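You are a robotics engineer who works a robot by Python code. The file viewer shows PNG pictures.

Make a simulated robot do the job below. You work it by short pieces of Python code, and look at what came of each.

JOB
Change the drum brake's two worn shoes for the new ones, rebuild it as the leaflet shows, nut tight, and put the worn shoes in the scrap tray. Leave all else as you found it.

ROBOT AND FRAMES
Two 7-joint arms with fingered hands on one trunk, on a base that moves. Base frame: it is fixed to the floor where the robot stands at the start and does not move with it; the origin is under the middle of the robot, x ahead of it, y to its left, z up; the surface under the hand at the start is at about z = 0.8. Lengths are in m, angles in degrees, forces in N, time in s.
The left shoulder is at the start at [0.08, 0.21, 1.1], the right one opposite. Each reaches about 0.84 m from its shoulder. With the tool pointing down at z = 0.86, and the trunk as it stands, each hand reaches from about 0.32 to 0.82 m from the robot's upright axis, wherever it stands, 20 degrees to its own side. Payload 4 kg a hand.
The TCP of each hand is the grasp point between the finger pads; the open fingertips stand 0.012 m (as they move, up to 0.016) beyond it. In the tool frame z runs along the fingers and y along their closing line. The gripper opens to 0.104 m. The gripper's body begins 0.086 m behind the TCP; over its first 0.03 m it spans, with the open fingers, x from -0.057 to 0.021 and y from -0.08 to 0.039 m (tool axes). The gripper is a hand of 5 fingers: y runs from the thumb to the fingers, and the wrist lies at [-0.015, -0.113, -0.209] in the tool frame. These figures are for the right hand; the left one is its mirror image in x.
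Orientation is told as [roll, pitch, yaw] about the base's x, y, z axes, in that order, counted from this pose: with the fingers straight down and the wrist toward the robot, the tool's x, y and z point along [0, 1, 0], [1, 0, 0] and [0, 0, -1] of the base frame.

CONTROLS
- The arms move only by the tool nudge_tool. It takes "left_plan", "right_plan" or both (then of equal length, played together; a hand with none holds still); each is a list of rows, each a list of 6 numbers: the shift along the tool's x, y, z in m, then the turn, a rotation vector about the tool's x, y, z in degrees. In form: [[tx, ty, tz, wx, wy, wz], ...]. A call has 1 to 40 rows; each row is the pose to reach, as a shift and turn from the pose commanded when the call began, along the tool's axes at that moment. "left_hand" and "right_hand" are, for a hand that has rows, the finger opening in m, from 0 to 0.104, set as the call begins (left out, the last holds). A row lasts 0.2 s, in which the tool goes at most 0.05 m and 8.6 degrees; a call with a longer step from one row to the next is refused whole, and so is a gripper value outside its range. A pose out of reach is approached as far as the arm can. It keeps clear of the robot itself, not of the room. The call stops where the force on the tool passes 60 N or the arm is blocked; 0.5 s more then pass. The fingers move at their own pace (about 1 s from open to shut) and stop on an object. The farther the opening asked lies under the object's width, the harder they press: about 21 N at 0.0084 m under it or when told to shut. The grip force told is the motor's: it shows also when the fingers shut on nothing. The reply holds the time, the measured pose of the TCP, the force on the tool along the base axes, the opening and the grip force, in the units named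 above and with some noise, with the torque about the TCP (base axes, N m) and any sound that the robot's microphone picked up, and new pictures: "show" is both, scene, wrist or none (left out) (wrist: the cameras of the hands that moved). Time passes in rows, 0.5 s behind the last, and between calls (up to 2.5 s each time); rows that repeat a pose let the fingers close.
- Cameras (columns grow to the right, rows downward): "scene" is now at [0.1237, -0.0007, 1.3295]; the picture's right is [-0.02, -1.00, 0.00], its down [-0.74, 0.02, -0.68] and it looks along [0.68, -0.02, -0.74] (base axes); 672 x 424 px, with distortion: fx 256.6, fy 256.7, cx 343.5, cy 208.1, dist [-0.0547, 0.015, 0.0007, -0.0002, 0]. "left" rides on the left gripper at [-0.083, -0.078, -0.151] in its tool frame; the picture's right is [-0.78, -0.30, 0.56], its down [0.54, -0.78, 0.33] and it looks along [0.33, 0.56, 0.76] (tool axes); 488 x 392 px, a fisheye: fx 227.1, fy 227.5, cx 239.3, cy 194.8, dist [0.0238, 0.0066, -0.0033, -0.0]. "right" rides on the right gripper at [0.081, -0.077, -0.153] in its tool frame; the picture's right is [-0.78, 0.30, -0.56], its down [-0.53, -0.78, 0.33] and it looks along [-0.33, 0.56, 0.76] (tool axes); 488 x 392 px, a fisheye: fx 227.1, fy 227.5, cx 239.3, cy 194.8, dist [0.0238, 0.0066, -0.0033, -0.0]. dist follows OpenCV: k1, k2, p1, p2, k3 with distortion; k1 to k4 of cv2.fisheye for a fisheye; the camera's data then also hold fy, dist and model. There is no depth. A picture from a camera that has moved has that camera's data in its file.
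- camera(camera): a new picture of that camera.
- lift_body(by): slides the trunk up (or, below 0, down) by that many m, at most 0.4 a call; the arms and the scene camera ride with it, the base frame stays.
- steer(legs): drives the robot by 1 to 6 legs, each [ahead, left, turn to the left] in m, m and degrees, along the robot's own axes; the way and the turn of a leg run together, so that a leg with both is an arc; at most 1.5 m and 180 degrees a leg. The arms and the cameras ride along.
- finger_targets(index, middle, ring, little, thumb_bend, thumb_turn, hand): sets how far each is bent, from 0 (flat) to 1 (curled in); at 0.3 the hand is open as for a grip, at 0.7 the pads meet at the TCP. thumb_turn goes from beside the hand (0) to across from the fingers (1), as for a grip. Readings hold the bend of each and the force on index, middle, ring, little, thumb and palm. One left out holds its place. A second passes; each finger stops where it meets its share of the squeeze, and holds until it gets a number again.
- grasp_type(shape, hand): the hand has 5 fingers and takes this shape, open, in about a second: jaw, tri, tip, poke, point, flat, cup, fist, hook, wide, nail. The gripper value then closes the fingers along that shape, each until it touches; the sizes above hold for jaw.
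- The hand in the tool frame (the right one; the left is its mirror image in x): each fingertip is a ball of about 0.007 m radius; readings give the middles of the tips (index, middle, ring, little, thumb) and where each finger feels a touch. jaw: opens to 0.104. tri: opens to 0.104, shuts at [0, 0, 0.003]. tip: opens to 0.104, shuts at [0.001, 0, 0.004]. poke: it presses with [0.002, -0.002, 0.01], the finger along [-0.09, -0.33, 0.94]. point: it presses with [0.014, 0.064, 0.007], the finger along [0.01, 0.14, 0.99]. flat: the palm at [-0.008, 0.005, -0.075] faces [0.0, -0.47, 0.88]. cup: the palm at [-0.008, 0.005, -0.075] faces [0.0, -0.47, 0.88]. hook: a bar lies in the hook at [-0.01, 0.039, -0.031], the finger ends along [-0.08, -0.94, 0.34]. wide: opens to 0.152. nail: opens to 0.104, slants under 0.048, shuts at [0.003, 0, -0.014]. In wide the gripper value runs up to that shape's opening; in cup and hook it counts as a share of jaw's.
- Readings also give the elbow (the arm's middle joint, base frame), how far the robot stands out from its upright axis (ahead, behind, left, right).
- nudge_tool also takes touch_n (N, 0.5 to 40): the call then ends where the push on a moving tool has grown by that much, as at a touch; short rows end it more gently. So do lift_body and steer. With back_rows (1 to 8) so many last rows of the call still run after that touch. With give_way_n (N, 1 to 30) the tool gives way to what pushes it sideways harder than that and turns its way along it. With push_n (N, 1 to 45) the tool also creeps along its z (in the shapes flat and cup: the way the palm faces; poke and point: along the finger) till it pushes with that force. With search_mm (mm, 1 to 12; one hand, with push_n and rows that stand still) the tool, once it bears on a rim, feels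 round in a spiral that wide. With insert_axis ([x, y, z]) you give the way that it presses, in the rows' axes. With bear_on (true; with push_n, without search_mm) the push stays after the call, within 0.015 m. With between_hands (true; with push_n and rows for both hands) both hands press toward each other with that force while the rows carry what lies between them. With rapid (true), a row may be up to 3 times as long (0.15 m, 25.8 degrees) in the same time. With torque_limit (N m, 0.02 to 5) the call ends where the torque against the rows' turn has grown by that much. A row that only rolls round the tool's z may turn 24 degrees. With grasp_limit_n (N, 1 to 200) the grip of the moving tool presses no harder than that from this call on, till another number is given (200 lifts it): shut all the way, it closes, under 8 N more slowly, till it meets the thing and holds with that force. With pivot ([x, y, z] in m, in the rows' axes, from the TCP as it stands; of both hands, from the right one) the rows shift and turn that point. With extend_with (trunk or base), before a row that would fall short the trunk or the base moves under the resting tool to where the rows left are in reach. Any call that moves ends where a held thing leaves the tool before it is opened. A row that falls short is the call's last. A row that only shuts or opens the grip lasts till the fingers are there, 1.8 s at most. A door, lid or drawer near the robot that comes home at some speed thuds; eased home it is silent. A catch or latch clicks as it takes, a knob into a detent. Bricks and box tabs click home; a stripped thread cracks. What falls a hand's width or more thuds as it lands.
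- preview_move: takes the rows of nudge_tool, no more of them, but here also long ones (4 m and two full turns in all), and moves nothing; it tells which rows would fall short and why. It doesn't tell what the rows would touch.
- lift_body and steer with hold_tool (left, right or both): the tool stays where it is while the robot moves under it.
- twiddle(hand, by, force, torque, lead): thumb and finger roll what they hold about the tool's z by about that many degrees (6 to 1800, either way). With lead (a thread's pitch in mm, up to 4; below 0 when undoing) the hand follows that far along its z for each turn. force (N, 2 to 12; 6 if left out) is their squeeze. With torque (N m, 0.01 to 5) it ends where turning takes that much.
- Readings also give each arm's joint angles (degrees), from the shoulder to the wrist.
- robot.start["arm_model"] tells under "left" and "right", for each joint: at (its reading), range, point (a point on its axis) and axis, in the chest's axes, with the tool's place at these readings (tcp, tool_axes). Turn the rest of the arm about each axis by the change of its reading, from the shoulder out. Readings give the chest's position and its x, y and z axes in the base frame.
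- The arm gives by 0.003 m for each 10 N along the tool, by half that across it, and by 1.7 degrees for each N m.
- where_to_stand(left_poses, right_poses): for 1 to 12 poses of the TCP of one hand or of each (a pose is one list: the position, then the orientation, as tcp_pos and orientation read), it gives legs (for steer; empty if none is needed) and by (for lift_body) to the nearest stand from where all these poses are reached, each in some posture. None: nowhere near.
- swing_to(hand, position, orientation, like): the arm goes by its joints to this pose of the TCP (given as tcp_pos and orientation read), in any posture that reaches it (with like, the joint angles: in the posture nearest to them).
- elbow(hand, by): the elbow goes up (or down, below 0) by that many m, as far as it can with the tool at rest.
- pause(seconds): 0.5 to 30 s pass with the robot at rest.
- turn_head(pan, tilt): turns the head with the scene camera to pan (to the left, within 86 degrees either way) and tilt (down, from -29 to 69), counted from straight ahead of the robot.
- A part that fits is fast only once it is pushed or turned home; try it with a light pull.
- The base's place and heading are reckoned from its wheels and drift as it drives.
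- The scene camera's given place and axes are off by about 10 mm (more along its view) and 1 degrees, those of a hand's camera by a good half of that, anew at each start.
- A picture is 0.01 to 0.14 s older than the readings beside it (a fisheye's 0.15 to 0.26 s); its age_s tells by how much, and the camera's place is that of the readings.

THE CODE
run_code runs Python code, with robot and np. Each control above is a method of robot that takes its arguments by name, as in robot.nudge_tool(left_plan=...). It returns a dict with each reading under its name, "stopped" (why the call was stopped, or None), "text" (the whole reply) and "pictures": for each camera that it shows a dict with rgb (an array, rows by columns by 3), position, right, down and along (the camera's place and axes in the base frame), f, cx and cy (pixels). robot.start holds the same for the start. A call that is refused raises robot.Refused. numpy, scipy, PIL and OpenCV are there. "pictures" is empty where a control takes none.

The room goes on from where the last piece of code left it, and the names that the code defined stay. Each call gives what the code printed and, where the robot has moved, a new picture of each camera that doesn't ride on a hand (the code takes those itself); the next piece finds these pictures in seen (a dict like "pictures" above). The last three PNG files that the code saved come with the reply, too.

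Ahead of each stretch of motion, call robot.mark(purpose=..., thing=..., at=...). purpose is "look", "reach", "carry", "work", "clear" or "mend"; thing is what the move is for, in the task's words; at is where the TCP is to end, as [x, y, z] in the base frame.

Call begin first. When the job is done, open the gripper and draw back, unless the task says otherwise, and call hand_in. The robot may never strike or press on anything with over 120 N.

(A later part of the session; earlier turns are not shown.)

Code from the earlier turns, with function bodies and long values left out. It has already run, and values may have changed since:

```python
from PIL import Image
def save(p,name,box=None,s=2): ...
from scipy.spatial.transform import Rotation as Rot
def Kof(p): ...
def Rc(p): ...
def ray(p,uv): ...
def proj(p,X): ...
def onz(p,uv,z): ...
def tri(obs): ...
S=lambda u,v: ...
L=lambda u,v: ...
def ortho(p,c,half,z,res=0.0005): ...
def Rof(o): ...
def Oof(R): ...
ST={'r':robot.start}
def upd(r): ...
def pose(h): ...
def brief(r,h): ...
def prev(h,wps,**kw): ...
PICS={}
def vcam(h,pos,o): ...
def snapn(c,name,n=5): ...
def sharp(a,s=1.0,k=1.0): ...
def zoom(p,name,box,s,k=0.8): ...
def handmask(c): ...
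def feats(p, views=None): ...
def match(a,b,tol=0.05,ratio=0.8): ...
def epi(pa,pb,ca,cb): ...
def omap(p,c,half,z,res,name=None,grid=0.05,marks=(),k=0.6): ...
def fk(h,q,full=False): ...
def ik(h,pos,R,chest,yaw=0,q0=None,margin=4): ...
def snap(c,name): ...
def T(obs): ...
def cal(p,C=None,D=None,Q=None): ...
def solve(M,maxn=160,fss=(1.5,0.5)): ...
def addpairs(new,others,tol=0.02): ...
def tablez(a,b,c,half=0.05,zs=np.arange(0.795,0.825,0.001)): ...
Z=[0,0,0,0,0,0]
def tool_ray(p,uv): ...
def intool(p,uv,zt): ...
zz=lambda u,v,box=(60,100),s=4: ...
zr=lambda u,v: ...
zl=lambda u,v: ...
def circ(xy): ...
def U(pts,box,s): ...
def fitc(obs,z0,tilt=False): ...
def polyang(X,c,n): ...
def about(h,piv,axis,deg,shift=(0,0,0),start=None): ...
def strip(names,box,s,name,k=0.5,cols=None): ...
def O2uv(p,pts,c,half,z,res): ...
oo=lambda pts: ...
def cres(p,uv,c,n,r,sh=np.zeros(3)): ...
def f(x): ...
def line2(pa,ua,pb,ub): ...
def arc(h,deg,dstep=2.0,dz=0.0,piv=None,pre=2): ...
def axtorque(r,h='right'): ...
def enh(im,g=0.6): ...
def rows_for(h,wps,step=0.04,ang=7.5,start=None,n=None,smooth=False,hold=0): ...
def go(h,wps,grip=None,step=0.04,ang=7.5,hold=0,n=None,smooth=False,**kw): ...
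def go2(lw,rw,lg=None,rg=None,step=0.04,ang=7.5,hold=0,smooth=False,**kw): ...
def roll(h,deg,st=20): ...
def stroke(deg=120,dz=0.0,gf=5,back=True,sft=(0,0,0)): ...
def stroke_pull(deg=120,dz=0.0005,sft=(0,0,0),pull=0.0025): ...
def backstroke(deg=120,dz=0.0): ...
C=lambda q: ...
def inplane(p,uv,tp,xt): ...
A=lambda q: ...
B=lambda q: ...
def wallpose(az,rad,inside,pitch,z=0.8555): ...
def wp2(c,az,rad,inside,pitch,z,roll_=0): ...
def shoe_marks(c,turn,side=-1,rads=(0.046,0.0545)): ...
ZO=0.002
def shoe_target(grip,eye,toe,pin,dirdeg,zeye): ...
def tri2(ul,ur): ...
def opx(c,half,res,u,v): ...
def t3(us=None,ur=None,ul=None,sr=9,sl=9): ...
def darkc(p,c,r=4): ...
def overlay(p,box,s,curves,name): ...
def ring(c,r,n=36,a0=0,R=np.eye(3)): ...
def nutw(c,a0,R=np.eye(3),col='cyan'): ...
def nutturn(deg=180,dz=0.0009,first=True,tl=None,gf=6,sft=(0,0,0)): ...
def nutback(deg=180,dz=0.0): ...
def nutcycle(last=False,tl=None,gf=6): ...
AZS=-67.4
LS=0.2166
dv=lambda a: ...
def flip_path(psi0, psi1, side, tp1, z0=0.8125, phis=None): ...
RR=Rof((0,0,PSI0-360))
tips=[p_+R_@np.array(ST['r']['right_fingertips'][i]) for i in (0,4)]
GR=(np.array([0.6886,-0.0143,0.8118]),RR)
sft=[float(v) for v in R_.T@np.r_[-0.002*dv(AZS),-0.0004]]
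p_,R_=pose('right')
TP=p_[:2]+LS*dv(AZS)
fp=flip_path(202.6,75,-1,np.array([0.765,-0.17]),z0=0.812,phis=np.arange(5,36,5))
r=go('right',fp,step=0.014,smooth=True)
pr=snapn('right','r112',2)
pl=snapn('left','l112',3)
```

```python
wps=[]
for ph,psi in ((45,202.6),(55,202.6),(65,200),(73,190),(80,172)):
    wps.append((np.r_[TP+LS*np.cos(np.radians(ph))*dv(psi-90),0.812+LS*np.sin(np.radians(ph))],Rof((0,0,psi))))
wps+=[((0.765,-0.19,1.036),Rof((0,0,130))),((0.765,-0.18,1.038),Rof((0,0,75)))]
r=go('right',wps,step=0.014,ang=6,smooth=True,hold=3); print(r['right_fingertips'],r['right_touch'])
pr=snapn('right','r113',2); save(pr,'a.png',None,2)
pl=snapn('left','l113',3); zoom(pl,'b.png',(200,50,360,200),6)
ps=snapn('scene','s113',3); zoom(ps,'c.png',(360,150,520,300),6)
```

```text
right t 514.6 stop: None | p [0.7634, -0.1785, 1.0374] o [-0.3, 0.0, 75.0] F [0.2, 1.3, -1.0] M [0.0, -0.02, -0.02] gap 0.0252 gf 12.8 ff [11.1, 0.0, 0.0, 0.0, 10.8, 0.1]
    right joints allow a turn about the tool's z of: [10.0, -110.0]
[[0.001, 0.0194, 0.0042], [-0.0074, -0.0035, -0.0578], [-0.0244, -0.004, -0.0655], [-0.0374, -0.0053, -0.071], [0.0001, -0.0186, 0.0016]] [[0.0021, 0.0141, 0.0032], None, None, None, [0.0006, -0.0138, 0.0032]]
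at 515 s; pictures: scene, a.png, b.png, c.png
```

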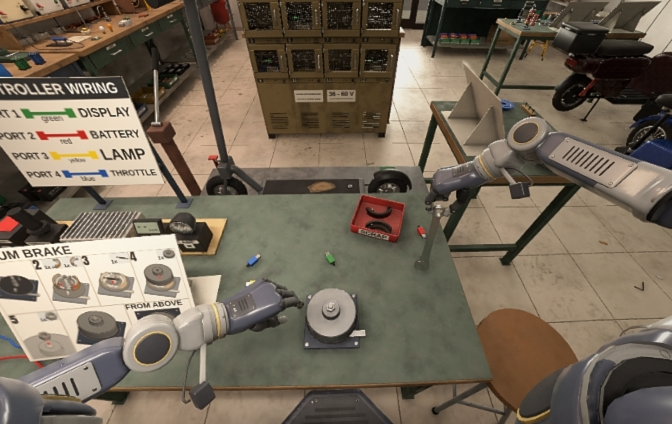

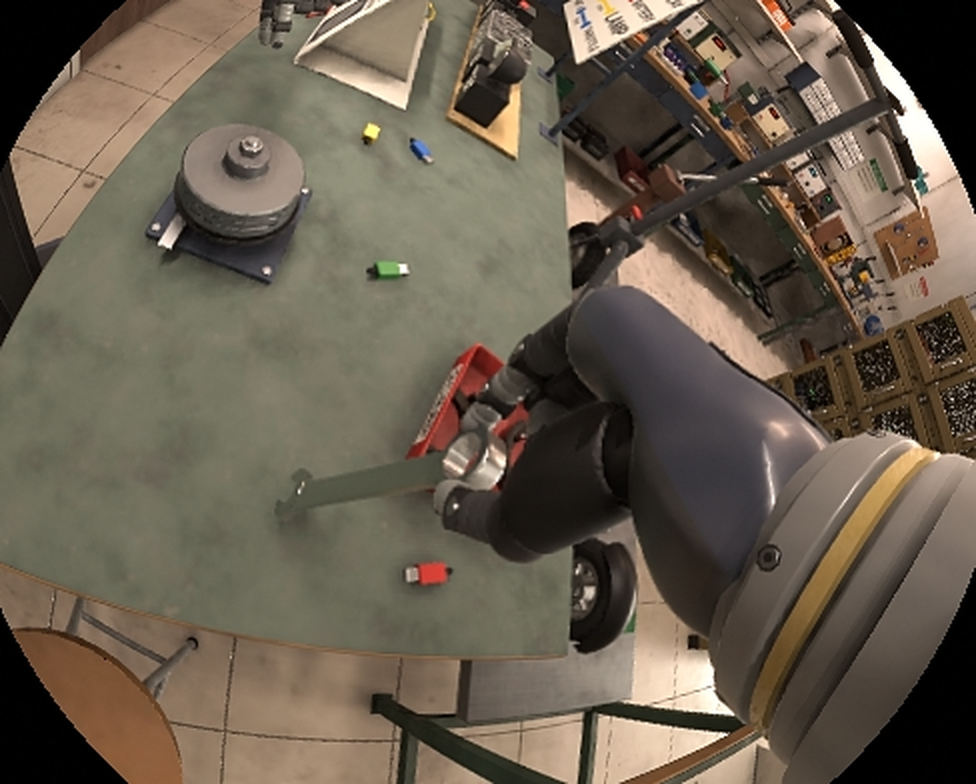

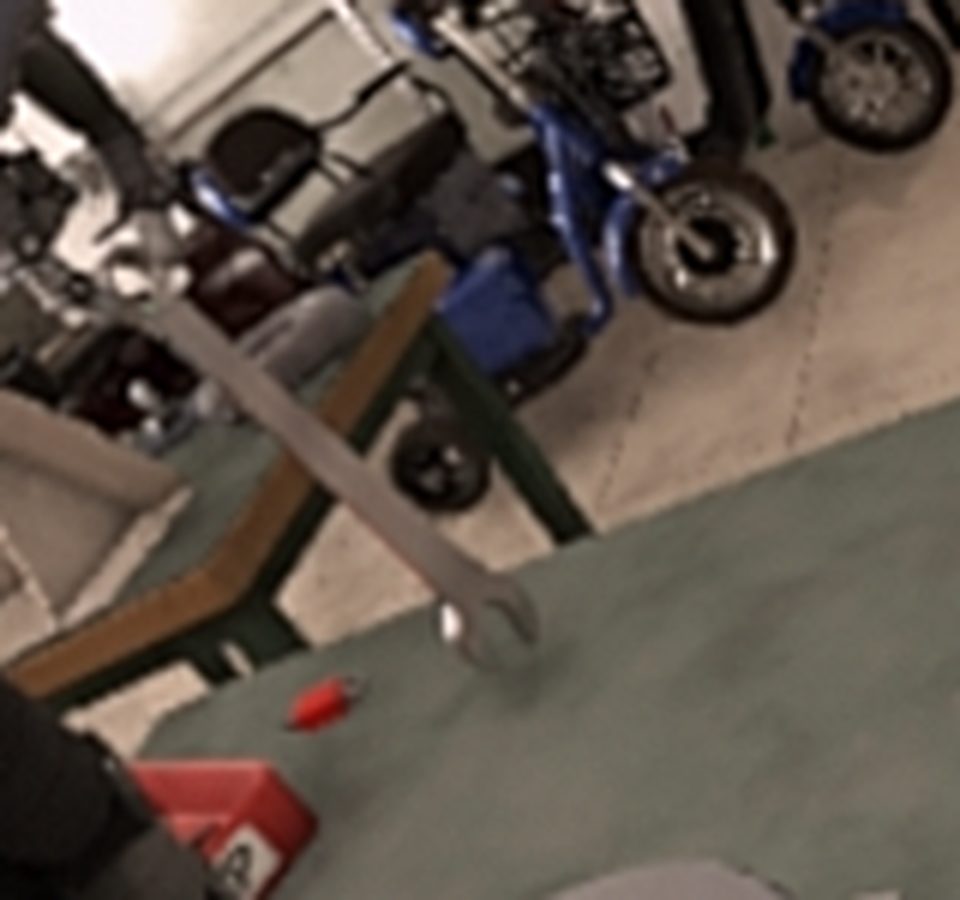

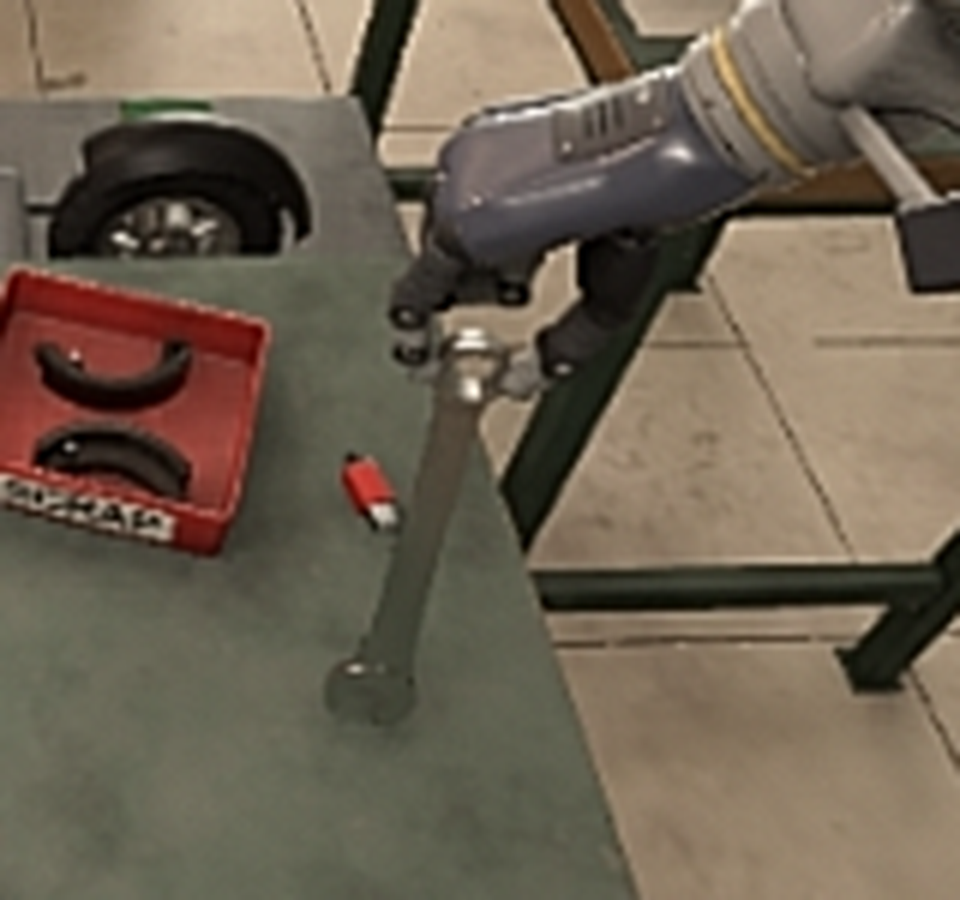

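```python
hd=T([(pl,U((492,618),(200,50),6)),(ps,U((369,690),(360,150),6)),(pr,U((291,495),(0,0),2))]); print(hd)
rg=T([(pl,U((145,268),(200,50),6)),(ps,U((468,364),(360,150),6)),(pr,U((474,460),(0,0),2))]); print(rg)
p_,R_=pose('right'); d=R_.T@(hd[0]-rg[0]); print(d,np.degrees(np.arctan2(d[0],d[2])),np.degrees(np.arctan2(d[1],d[2])))
print(T([(pl,U((490,668),(200,50),6)),(ps,U((352,722),(360,150),6))]),T([(pl,U((532,640),(200,50),6)),(ps,U((390,722),(360,150),6))]))
```

```text
(array([ 0.7283, -0.1734,  0.8391]), [array([0.2, 0.1]), array([0.7, 0.4]), array([ 1.4, -0.9])])
(array([ 0.7635, -0.1785,  1.0352]), [array([-2.,  1.]), array([1.8, 1.3]), array([-0.8, -0.9])])
[ 0.0364 -0.0042  0.196 ] 10.509045933045526 -1.2326281182900227
(array([ 0.7278, -0.1618,  0.8244]), [array([ 2.8, -1. ]), array([-1.4, -2.1])]) (array([ 0.7258, -0.1858,  0.8164]), [array([ 0.6, -0.2]), array([-0.3, -0.5])])
at 515 s; pictures: none, as the robot has not moved
```

```python
u=np.r_[dv(165),0]; p_,R_=pose('right'); R75=Rof((0,0,75))
def Rroll(a): return R75@Rot.from_rotvec([0,-np.radians(a),0]).as_matrix()
print('tool z at roll',Rroll(23)[:,2],'should point along',-u)
zc=1.0205; t0=np.radians(10.5); base=p_*[1,1,0]+0.055*u
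def laypt(tau):
    t=np.radians(tau); s=LS*(np.sin(t)-np.sin(t0))+0.015*np.clip((tau-10.5)/20,0,1)
    z=zc-LS*(np.cos(t0)-np.cos(t))+0.0045*np.clip((tau-30)/60,0,1)
    return base+s*u+[0,0,z],Rroll(23*np.clip(1-(tau-15)/60,0,1))
A=[(base-0.02*u+[0,0,zc+0.004],Rroll(23))]
B=[laypt(t) for t in (10.5,15,20,25,30,35)]
C=[laypt(t) for t in (42,50,58,66,74,82,88)]
print(C[-1][0]); rr=prev('right',A+B+C,step=0.03)
if rr['text'].startswith('every row'):
    r=go('right',A,step=0.012,ang=4,smooth=True)
    r=go('right',B,step=0.006,touch_n=4); print(r['right_fingertips'],r['right_touch'])
    pl=snapn('left','l114',3); zoom(pl,'b.png',(200,50,360,200),6)
    ps=snapn('scene','s114',3); zoom(ps,'c.png',(360,170,520,320),6)
```

```text
tool z at roll [ 0.3774 -0.1011 -0.9205] should point along [ 0.9659 -0.2588 -0.    ]
[ 0.5248 -0.1146  0.8194]
every row is in reach
right fingertips at the last pose, as now bent (base frame): [[0.529, -0.095, 0.817], [0.532, -0.119, 0.879], [0.548, -0.124, 0.886], [0.559, -0.128, 0.892], [0.52, -0.131, 0.819]]
right t 516.7 stop: None | p [0.7293, -0.1688, 1.0253] o [-22.9, 0.0, 74.9] F [-0.1, 0.1, -1.5] M [0.04, -0.02, -0.03] gap 0.0251 gf 12.8 ff [10.9, 0.0, 0.0, 0.1, 10.8, 0.0]
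    right joints allow a turn about the tool's z of: [10.0, -70.0]
right t 518.4 stop: stopped in row 5 (right hand): the force on the tool changed by as much as was asked; the commanded pose now lies on the row's line, as far along as the tool got | p [0.7106, -0.1658, 1.0205] o [-22.8, 0.0, 75.0] F [-0.1, 0.6, 0.2] M [0.01, 0.01, -0.03] gap 0.0252 gf 13.0 ff [11.0, 0.0, 0.1, 0.0, 11.0, 0.1]
    right joints allow a turn about the tool's z of: [10.0, -70.0] / stopped in row 5 (right hand): the force on the tool changed by as much as was asked; the commanded pose now lies on the row's line, as far along as the tool got
[[0.001, 0.0194, 0.0042], [-0.0074, -0.0035, -0.0578], [-0.0244, -0.004, -0.0655], [-0.0374, -0.0053, -0.071], [0.0019, -0.0174, 0.0018]] [[0.001, 0.0143, 0.0032], None, None, None, [0.0021, -0.0129, 0.0027]]
at 518 s; pictures: scene, b.png, c.png
```

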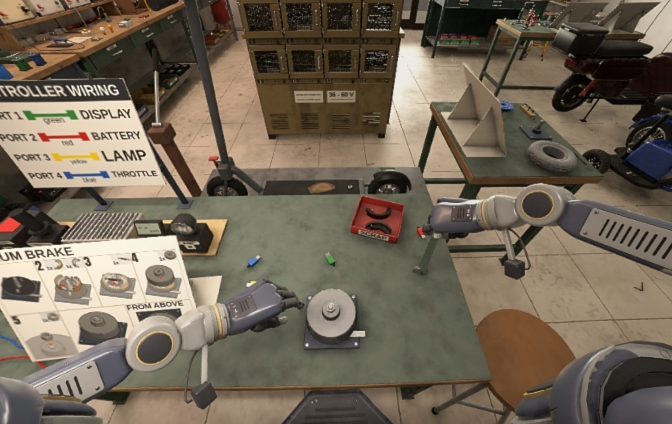

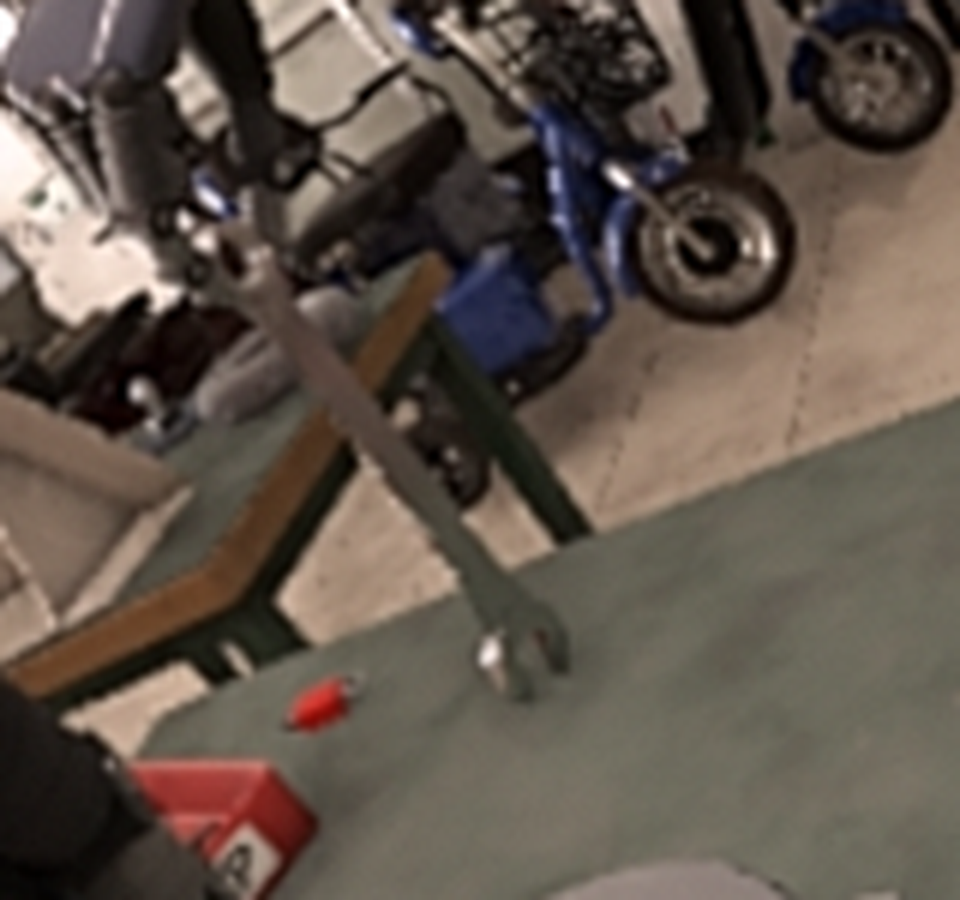

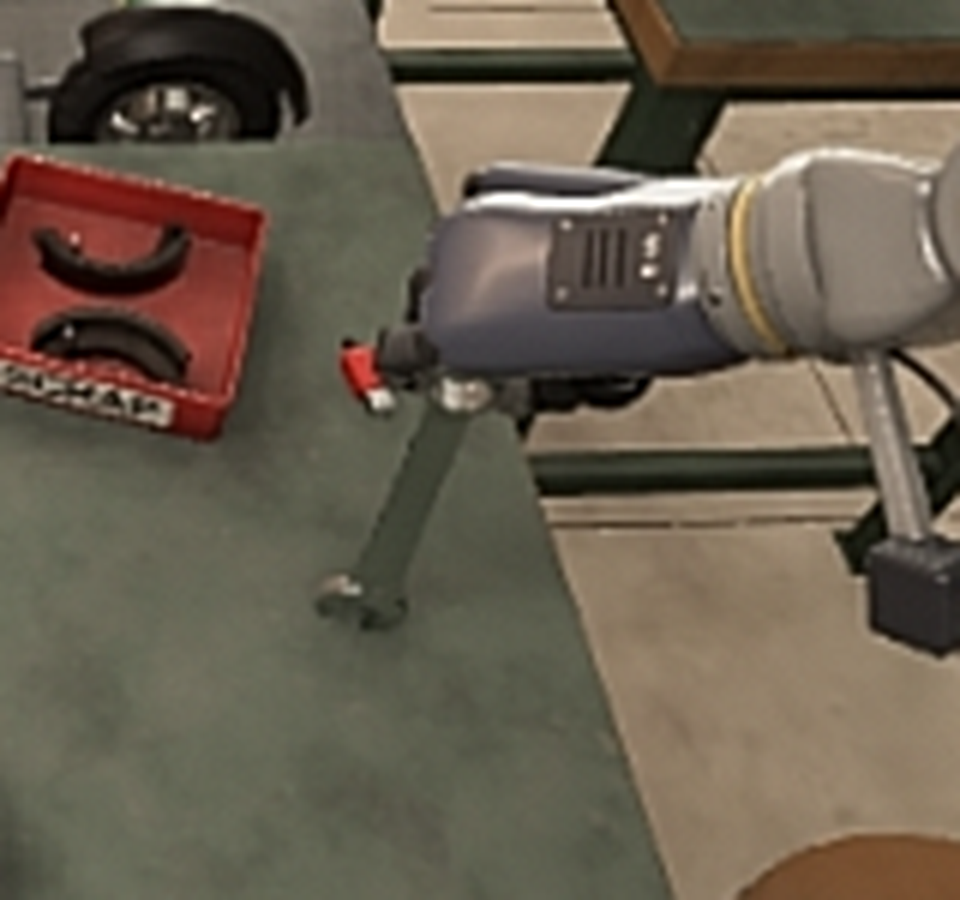

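```python
hd=T([(pl,U((524,648),(200,50),6)),(ps,U((362,603),(360,170),6))]); print(hd)
t1=T([(pl,U((562,670),(200,50),6)),(ps,U((370,624),(360,170),6))]); t2=T([(pl,U((522,697),(200,50),6)),(ps,U((333,615),(360,170),6))]); print(t1,t2)
p_,R_=pose('right'); pin=p_+R_@[0.001,0,0.003]; d=hd[0]+[0,0,ZO]-pin; print(d@u,d@np.r_[dv(75),0],d[2],np.degrees(np.arctan2(-d@u,-d[2])))
```

```text
(array([ 0.7235, -0.1718,  0.8223]), [array([-0.,  0.]), array([0., 0.])])
(array([ 0.7221, -0.1812,  0.8007]), [array([-0.4,  0.1]), array([0.2, 0.3])]) (array([ 0.7278, -0.16  ,  0.8074]), [array([ 0.9, -0.3]), array([-0.5, -0.7])])
-0.01379452751266957 -0.0024877929417229374 -0.19305700709394247 4.087016763172386
at 518 s; pictures: none, as the robot has not moved
```

```python
p_,R_=pose('right'); zc=p_[2]; t0=np.radians(4.0); base=p_*[1,1,0]
def laypt(tau):
    t=np.radians(tau); s=LS*(np.sin(t)-np.sin(t0))+0.012*np.clip((tau-4)/12,0,1)
    z=zc-LS*(np.cos(t0)-np.cos(t))+0.006*np.clip((tau-30)/60,0,1)
    return base+s*u+[0,0,z],Rroll(23*np.clip(1-(tau-20)/55,0,1))
B=[laypt(t) for t in (7,10,13,16,20,25,30)]
C=[laypt(t) for t in (36,42,50,58,66,74,82,87)]
print(C[-1][0]); rr=prev('right',B+C,step=0.03)
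if rr['text'].startswith('every row'):
    r=go('right',B,step=0.006,touch_n=5); print(r['right_fingertips'],r['right_touch'])
    if r['stopped'] is None:
        r=go('right',C,step=0.012,ang=4,smooth=True); print(r['right_fingertips'],r['right_touch'])
    pl=snapn('left','l115',3); zoom(pl,'b.png',(250,80,420,230),6)
    ps=snapn('scene','s115',3); zoom(ps,'c.png',(360,230,520,380),6)
```

```text
[ 0.5047 -0.1106  0.8215]
every row is in reach
right fingertips at the last pose, as now bent (base frame): [[0.509, -0.091, 0.817], [0.512, -0.114, 0.879], [0.528, -0.12, 0.886], [0.54, -0.124, 0.892], [0.499, -0.126, 0.819]]
right t 523.3 stop: None | p [0.6092, -0.1375, 0.9921] o [-19.1, 0.0, 75.0] F [-0.3, 0.1, 0.0] M [0.0, -0.04, 0.02] gap 0.0251 gf 12.9 ff [11.1, 0.0, 0.0, 0.0, 11.0, 0.0]
    right joints allow a turn about the tool's z of: [0.0, -60.0]
[[0.001, 0.0194, 0.0042], [-0.0074, -0.0035, -0.0578], [-0.0244, -0.004, -0.0655], [-0.0374, -0.0053, -0.071], [0.001, -0.0177, 0.0025]] [[0.0014, 0.0135, 0.0031], None, None, None, [0.0009, -0.0131, 0.0036]]
right t 527.7 stop: None | p [0.5053, -0.1087, 0.8216] o [0.0, -0.1, 75.1] F [0.5, -0.4, -0.8] M [0.02, -0.08, -0.01] gap 0.0251 gf 13.2 ff [11.0, 0.0, 0.0, 0.0, 10.9, 0.0]
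    right joints allow a turn about the tool's z of: [20.0, -220.0]
[[0.001, 0.0194, 0.0042], [-0.0074, -0.0035, -0.0578], [-0.0244, -0.004, -0.0655], [-0.0374, -0.0053, -0.071], [0.0007, -0.0178, 0.003]] [[0.001, 0.0145, 0.0034], None, None, None, [0.0012, -0.0128, 0.0028]]
at 528 s; pictures: scene, b.png, c.png
```

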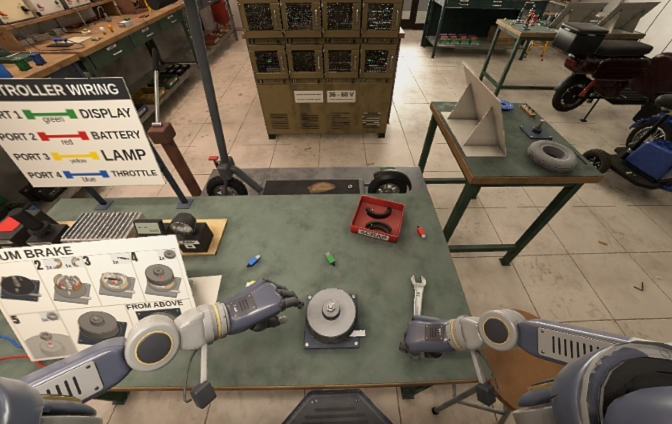

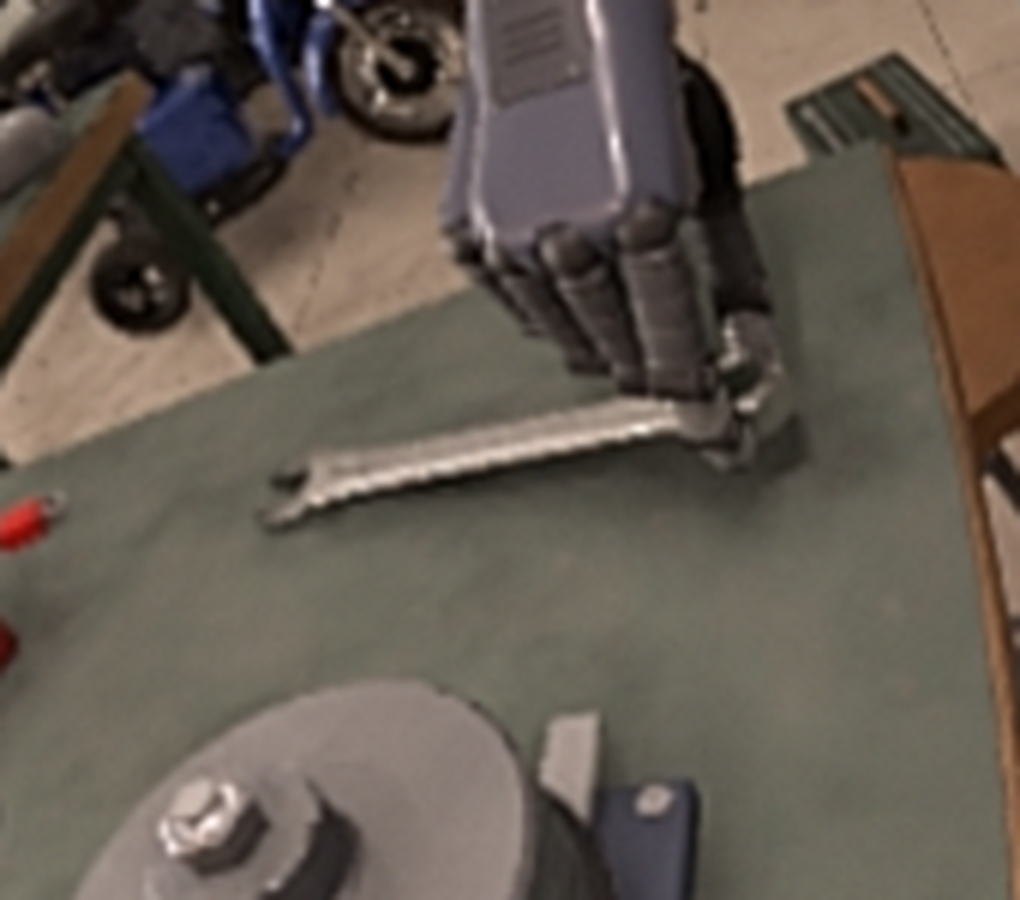

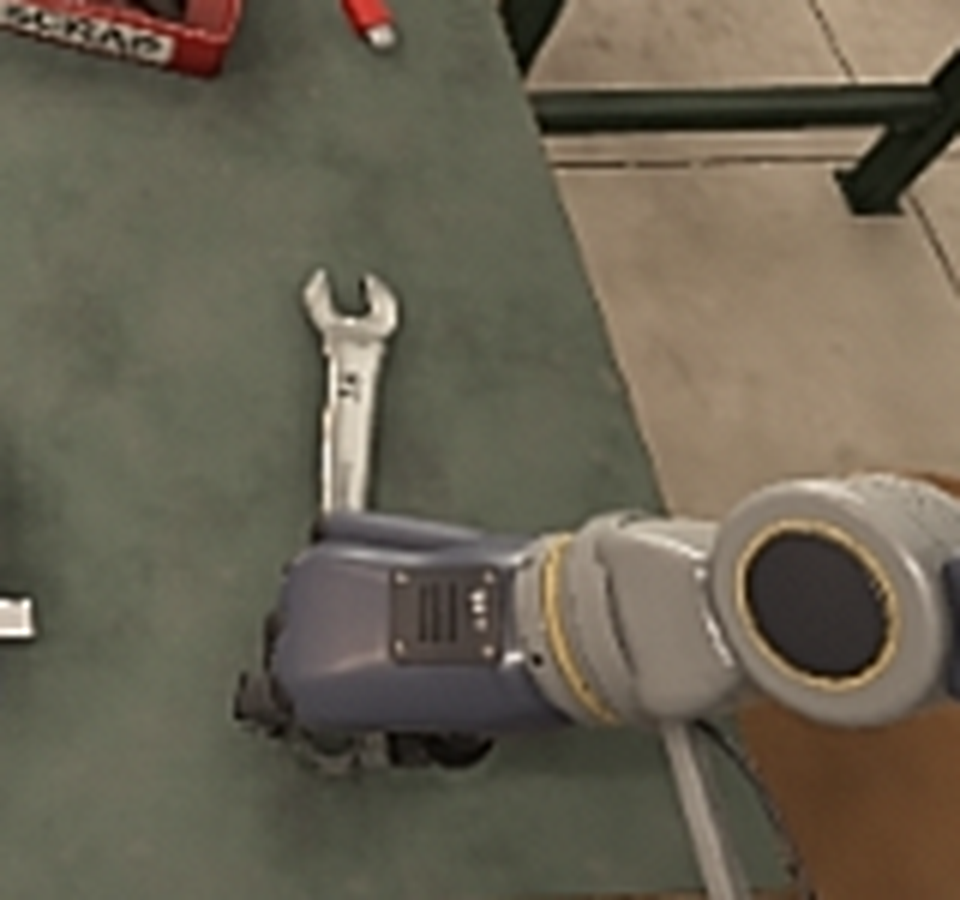

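```python
p_,R_=pose('right')
r=go('right',[(p_*[1,1,0]+[0,0,0.8105],R_)],step=0.004,touch_n=2.5)
r=upd(robot.nudge_tool(right_plan=[Z]*2,right_hand=0.04)); brief(r,'right')
p_,R_=pose('right'); G2=p_[:2]-0.105*u[:2]
robot.mark(purpose='reach',thing='spanner',at=[float(G2[0]),float(G2[1]),0.795])
r=go('right',[(p_+[0.003,0,0.022],R75),(np.r_[G2,0.842],R75)],step=0.025,smooth=True)
r=upd(robot.grasp_type(shape='nail',hand='right'))
pr=snapn('right','r116',4); ps=snapn('scene','s116',4)
omap(pr,(0.6,-0.13),0.13,0.809,0.00026,'a.png',grid=0.02,marks=[tuple(G2)])
omap(ps,(0.6,-0.13),0.13,0.809,0.00026,'b.png',grid=0.02,marks=[tuple(G2)])
omap(pr,tuple(p_[:2]),0.025,0.810,0.00006,'c.png',grid=0.01)
```

```text
right t 529.2 stop: stopped in row 3 (right hand): the force on the tool changed by as much as was asked; the commanded pose now lies on the row's line, as far along as the tool got | p [0.5033, -0.1098, 0.8129] o [0.0, -0.1, 75.1] F [0.9, 0.5, 0.0] M [0.0, -0.01, -0.03] gap 0.025 gf 12.3 ff [11.3, 0.1, 0.0, 0.0, 11.4, 0.0]
    right joints allow a turn about the tool's z of: [20.0, -210.0] / stopped in row 3 (right hand): the force on the tool changed by as much as was asked; the commanded pose now lies on the row's line, as far along as the tool got
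right t 530.9 stop: None | p [0.5028, -0.1089, 0.8116] o [0.1, -0.1, 75.1] F [-0.4, -0.1, -0.9] M [0.0, 0.01, -0.02] gap 0.0345 gf 0.2 ff [2.8, 0.1, 0.1, 0.0, 2.5, 0.0]
    right joints allow a turn about the tool's z of: [20.0, -210.0]
right t 533.1 stop: None | p [0.6046, -0.1368, 0.8412] o [0.1, -0.1, 75.1] F [0.5, 0.5, -0.5] M [0.0, -0.02, 0.0] gap 0.039 gf 0.1 ff [0.1, 0.1, 0.0, 0.1, 0.0, 0.1]
    right joints allow a turn about the tool's z of: [20.0, -170.0]
at 539 s; pictures: scene, a.png, b.png, c.png
```

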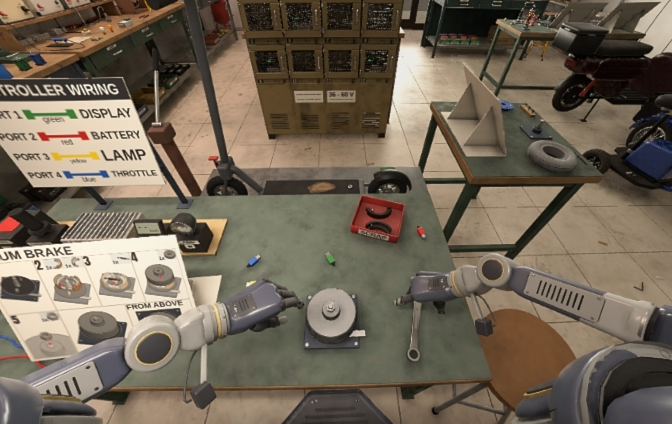

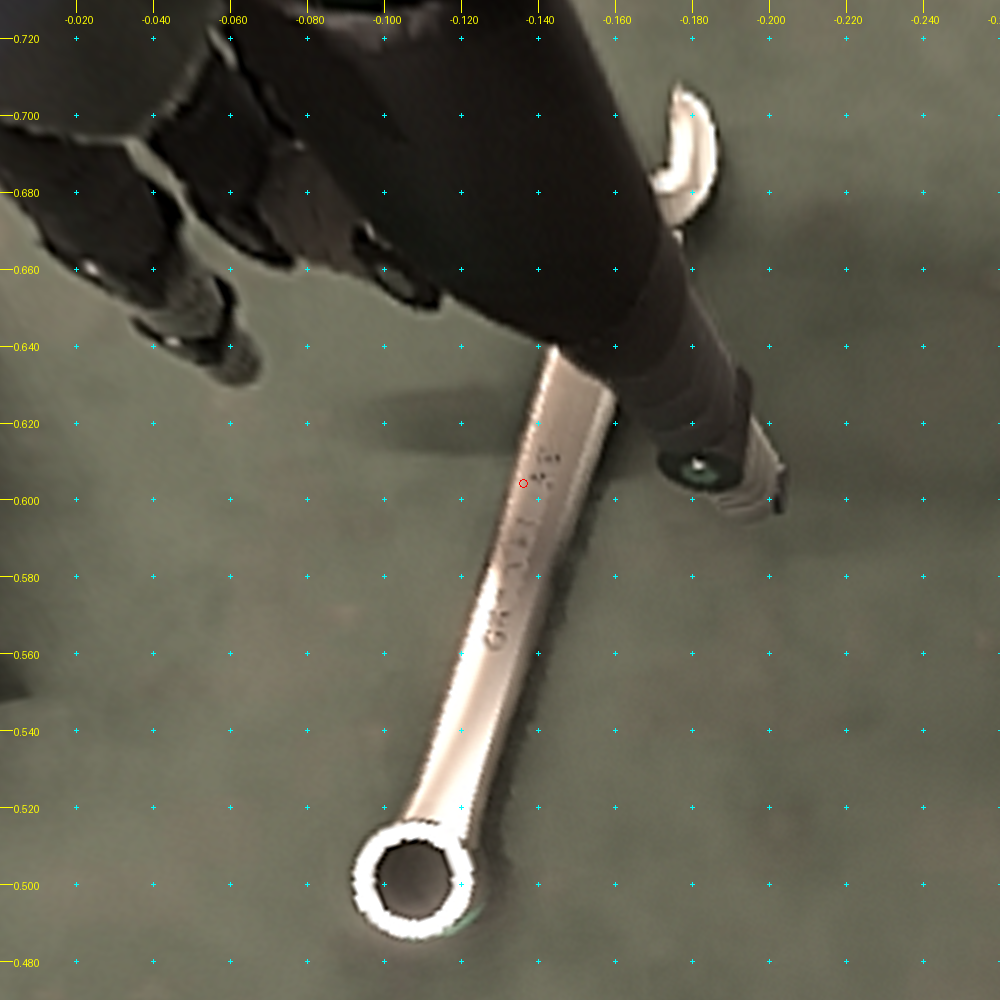

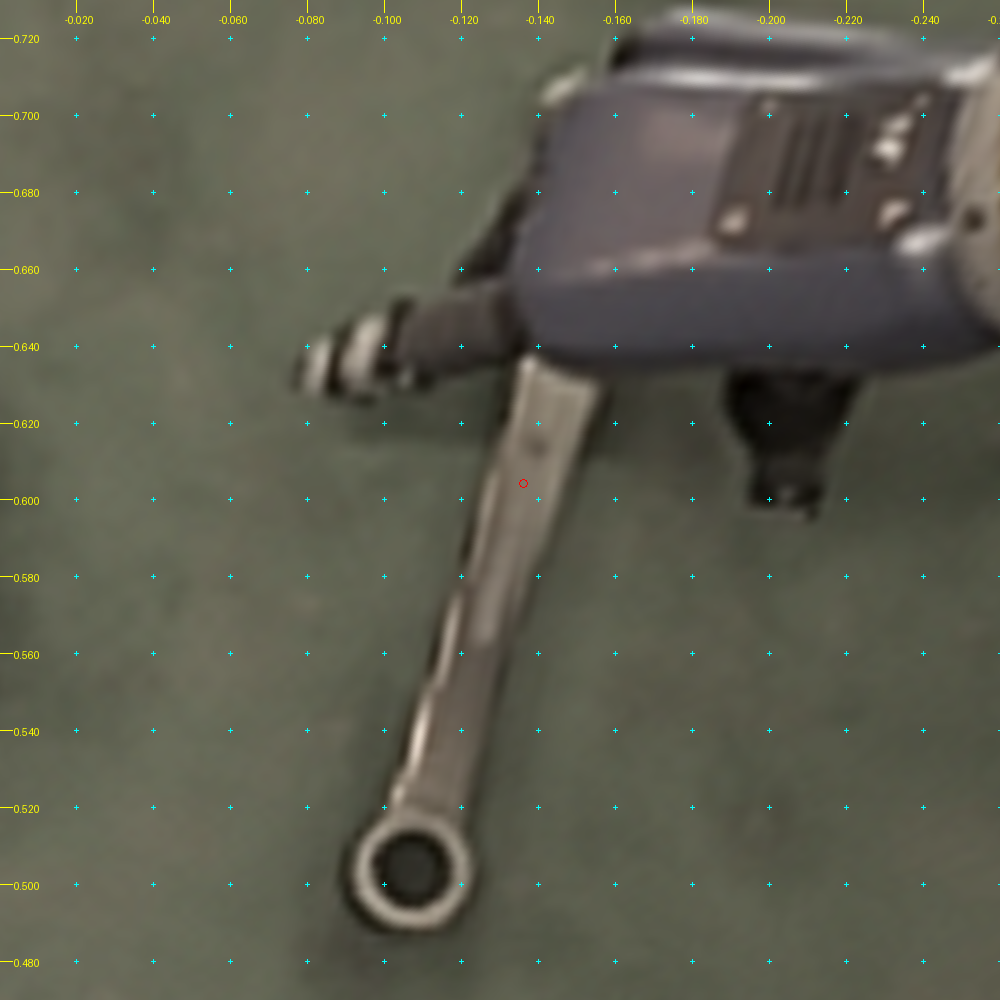

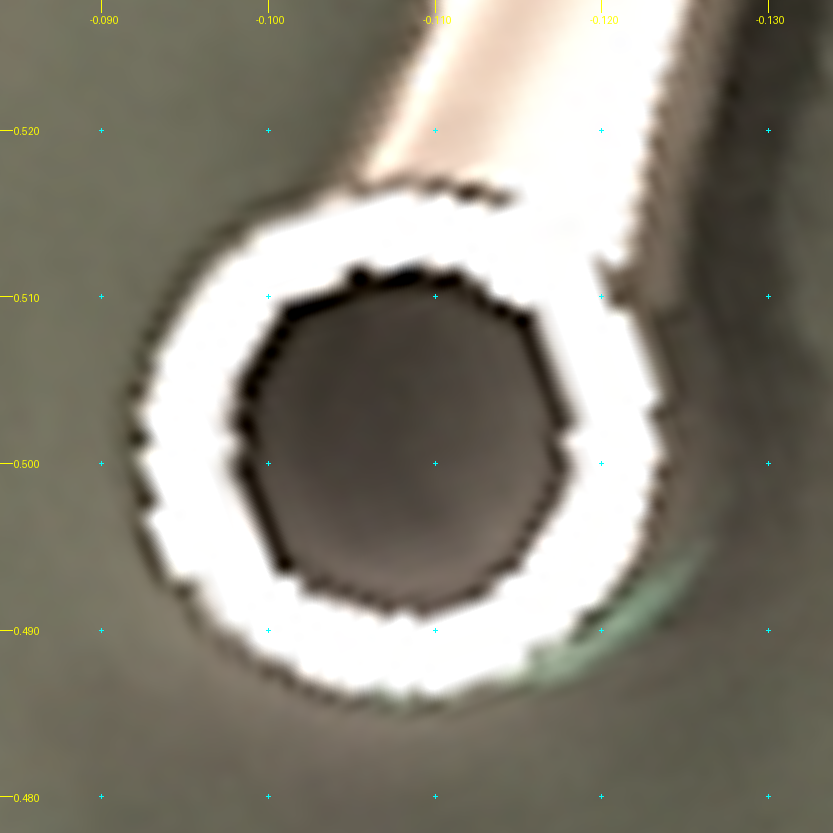

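```python
RG2=np.array([0.5016,-0.1078]); AZ2=-17.9; YS=AZ2+90; RSp=Rof((0,0,YS))
G2=RG2+0.108*dv(AZ2); print(G2)
robot.mark(purpose='reach',thing='spanner',at=[float(G2[0]),float(G2[1]),0.795])
r=go('right',[(np.r_[G2,0.825],RSp)],grip=0.03,step=0.004,hold=1)
print(r['right_fingertips'])
r=go('right',[(np.r_[G2,0.800],RSp)],step=0.005,touch_n=3)
print(r['right_fingertips'],r['right_touch'])
pr=snapn('right','r117',3); p_,R_=pose('right')
omap(pr,(0.6,-0.14),0.04,0.805,0.0001,'a.png',grid=0.01,marks=[tuple((p_+R_@np.array(r['right_fingertips'][i]))[:2]) for i in (0,4)])
```

```text
[ 0.6044 -0.141 ]
right t 540.8 stop: None | p [0.6039, -0.1421, 0.8256] o [0.3, -0.1, 71.9] F [0.0, 0.0, 0.2] M [0.01, -0.02, -0.01] gap 0.0315 gf 1.7 ff [0.1, 0.0, 0.0, 0.0, 0.0, 0.0]
    right joints allow a turn about the tool's z of: [10.0, -170.0]
[[0.0022, 0.0188, -0.0141], [-0.0083, -0.0039, -0.0492], [-0.0251, -0.0066, -0.0559], [-0.0361, -0.0075, -0.0623], [0.0011, -0.0283, -0.0136]]
right t 542.3 stop: None | p [0.6041, -0.1396, 0.7998] o [-0.2, 0.2, 72.3] F [0.2, -0.1, -0.1] M [-0.05, 0.01, 0.0] gap 0.0306 gf 0.0 ff [0.1, 0.1, 0.0, 0.1, 0.0, 0.0]
    right joints allow a turn about the tool's z of: [10.0, -170.0]
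Traceback (most recent call last):
  File "code179", line 7, in <module>
    print(r['right_fingertips'],r['right_touch'])
                                ~^^^^^^^^^^^^^^^
KeyError: 'right_touch'
at 542 s; pictures: scene
```

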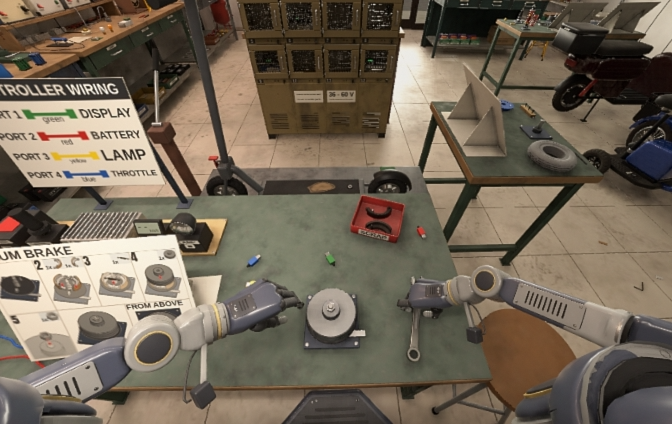

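```python
pr=snapn('right','r117',3); p_,R_=pose('right'); print(r['right_fingertips'])
omap(pr,(0.6,-0.14),0.04,0.805,0.0001,'a.png',grid=0.01,marks=[tuple((p_+R_@np.array(r['right_fingertips'][i]))[:2]) for i in (0,4)]+[tuple(p_[:2])])
```

```text
[[0.0019, 0.0234, -0.0139], [-0.0075, -0.0038, -0.0477], [-0.0249, -0.0073, -0.0545], [-0.0362, -0.0086, -0.0607], [0.0011, -0.0234, -0.0155]]
at 542 s; pictures: a.png
```

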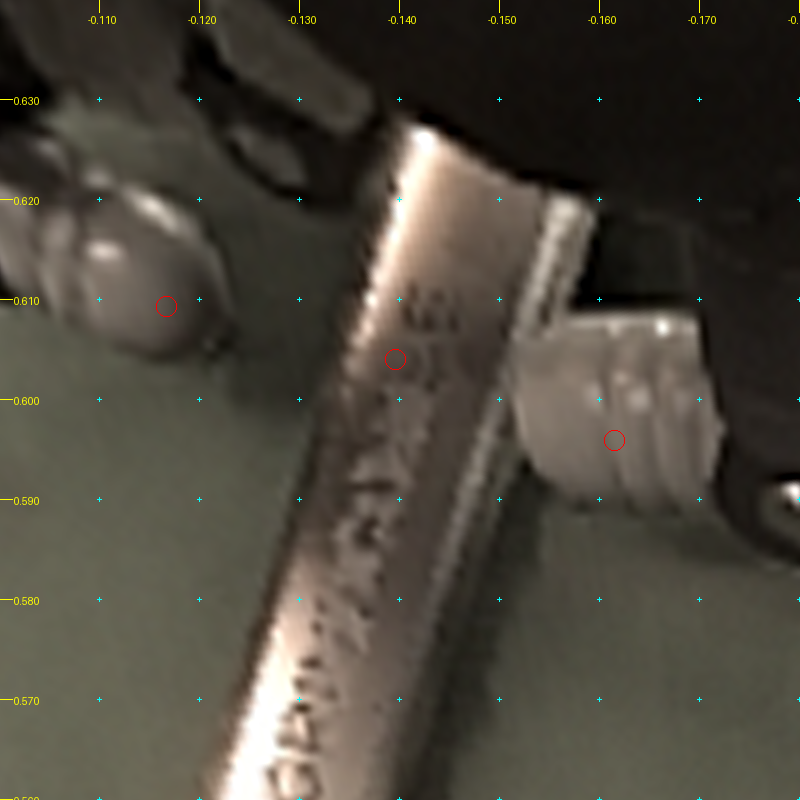

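```python
r=upd(robot.nudge_tool(right_plan=[[0,-0.003,0.002,0,0,0]]*7,push_n=3)); brief(r,'right')
r=upd(robot.nudge_tool(right_plan=[Z]*6,right_hand=0.0,grasp_limit_n=10,push_n=3)); brief(r,'right'); print(r['right_fingertips'],r.get('right_touch'))
pr=snapn('right','r118',2); GRIPS=pose('right')
if r['right_finger forces'][0]>3 and r['right_finger forces'][4]>3:
    p_,R_=pose('right')
    robot.mark(purpose='carry',thing='spanner',at=[0.695,0.058,0.881])
    r=go('right',[(p_+[0,0,0.032],R_)],step=0.008,hold=1); print(r['right_fingertips'],r.get('right_touch'))
pr=snapn('right','r119',3); save(pr,'a.png',None,2); pl=snapn('left','l119',4); zoom(pl,'b.png',(250,80,420,230),6)
```

```text
right t 544.0 stop: None | p [0.605, -0.1433, 0.7926] o [-0.2, 0.1, 72.3] F [1.0, 1.0, 3.0] M [0.07, 0.02, 0.02] gap 0.031 gf 0.2 ff [3.1, 0.0, 0.1, 0.1, 0.0, 0.0]
    right joints allow a turn about the tool's z of: [20.0, -170.0]
right t 546.8 stop: None | p [0.6046, -0.143, 0.7923] o [-0.2, 0.2, 72.3] F [-0.1, 0.6, 2.2] M [0.02, 0.02, -0.06] gap 0.0169 gf 10.3 ff [8.0, 0.0, 0.0, 0.0, 7.2, 0.0]
    right joints allow a turn about the tool's z of: [20.0, -170.0]
[[0.0024, 0.0163, -0.0148], [-0.0079, -0.003, -0.0583], [-0.0246, -0.0051, -0.0644], [-0.0367, -0.0057, -0.0698], [0.0024, -0.0145, -0.0158]] [[0.0026, 0.0117, -0.0148], None, None, None, [0.0032, -0.0094, -0.0144]]
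right t 548.1 stop: None | p [0.6036, -0.1431, 0.8232] o [-0.2, 0.2, 72.3] F [-0.4, 0.2, -1.1] M [0.01, 0.07, -0.01] gap 0.0155 gf 10.0 ff [7.0, 0.0, 0.0, 0.1, 10.8, 0.1]
    right joints allow a turn about the tool's z of: [10.0, -170.0]
[[0.0026, 0.0147, -0.0147], [-0.0076, -0.0017, -0.0583], [-0.0255, -0.0032, -0.0645], [-0.0367, -0.0057, -0.0698], [0.0033, -0.0139, -0.0145]] [[0.0031, 0.0102, -0.015], None, None, None, [0.0016, -0.0091, -0.0089]]
at 548 s; pictures: scene, a.png, b.png
```

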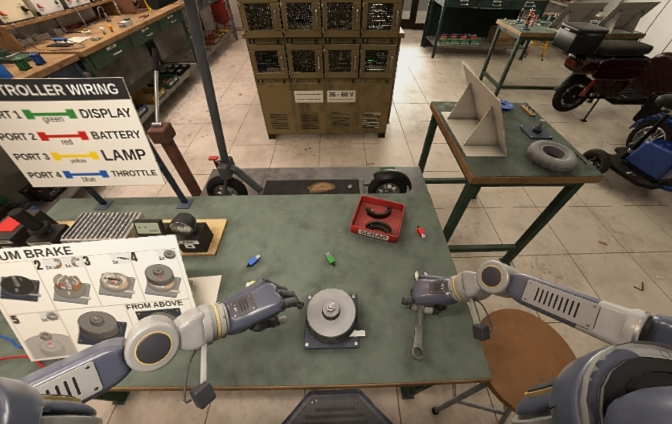

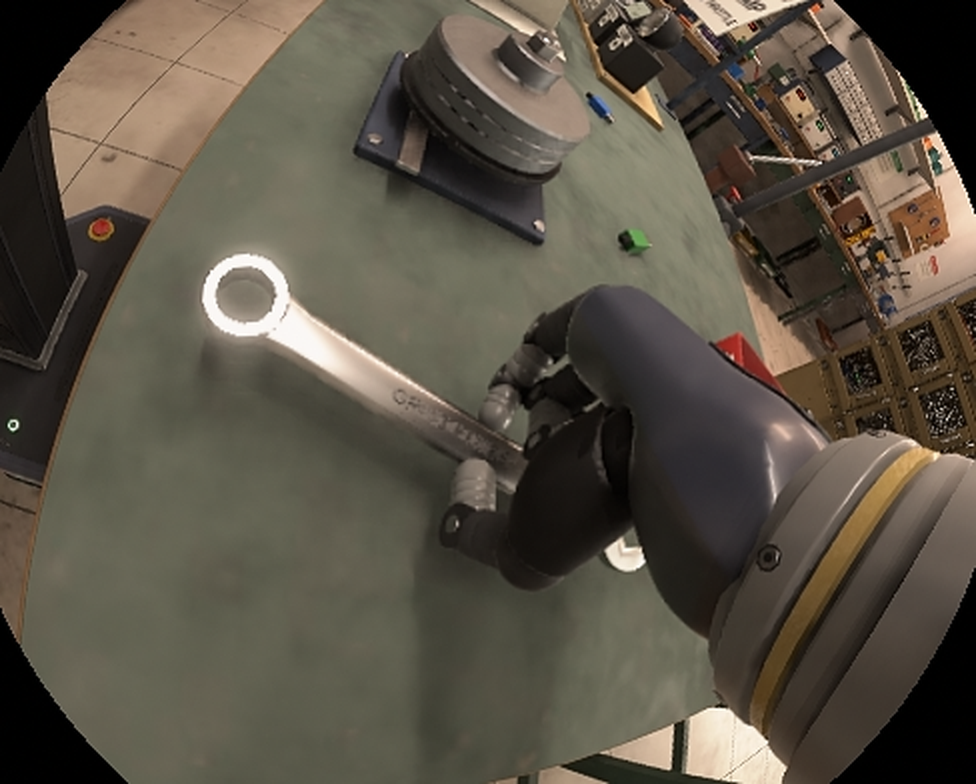

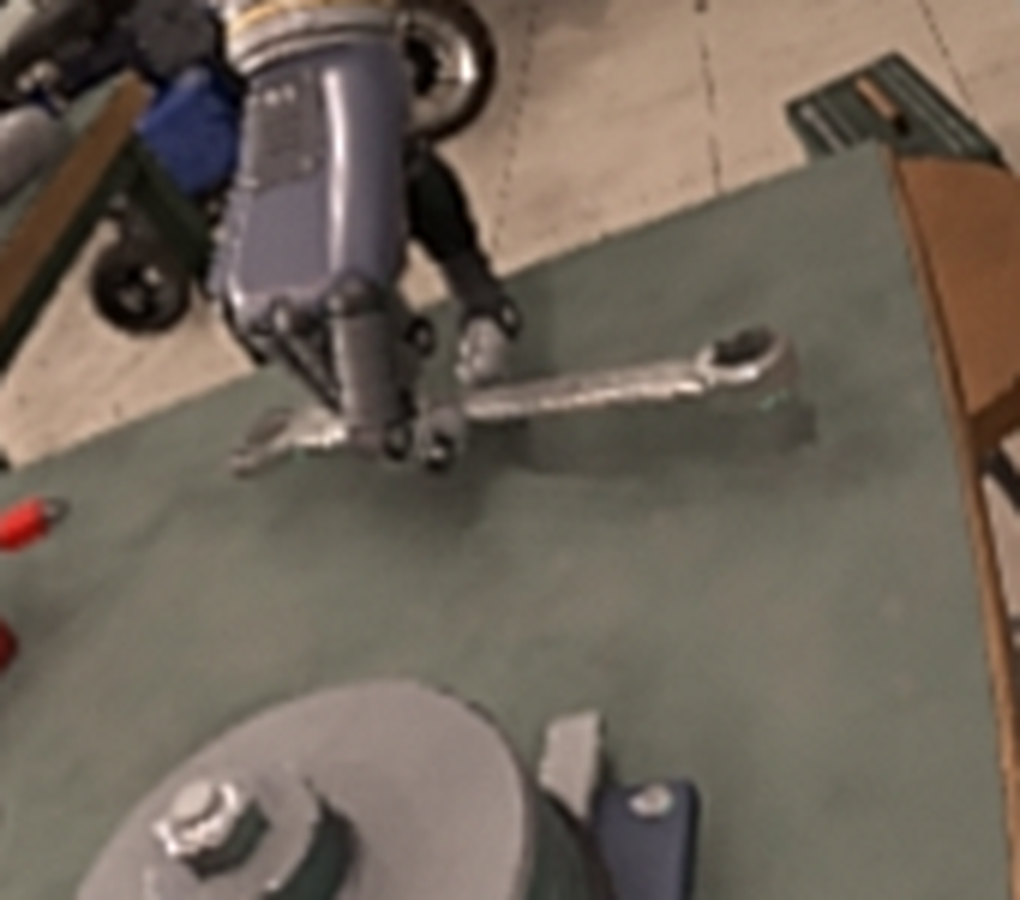

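```python
bx=(95,120,155,180)
W=Image.new('RGB',(1200,600))
for j,k in enumerate(['r118','r119']):
    W.paste(Image.fromarray(PICS[k]['rgb']).crop(bx).resize((600,600),Image.LANCZOS),(j*600,0))
W.save('a.png')
ps=snapn('scene','s119',4); zoom(ps,'b.png',(385,260,465,370),8)
```

```text
at 548 s; pictures: a.png, b.png
```

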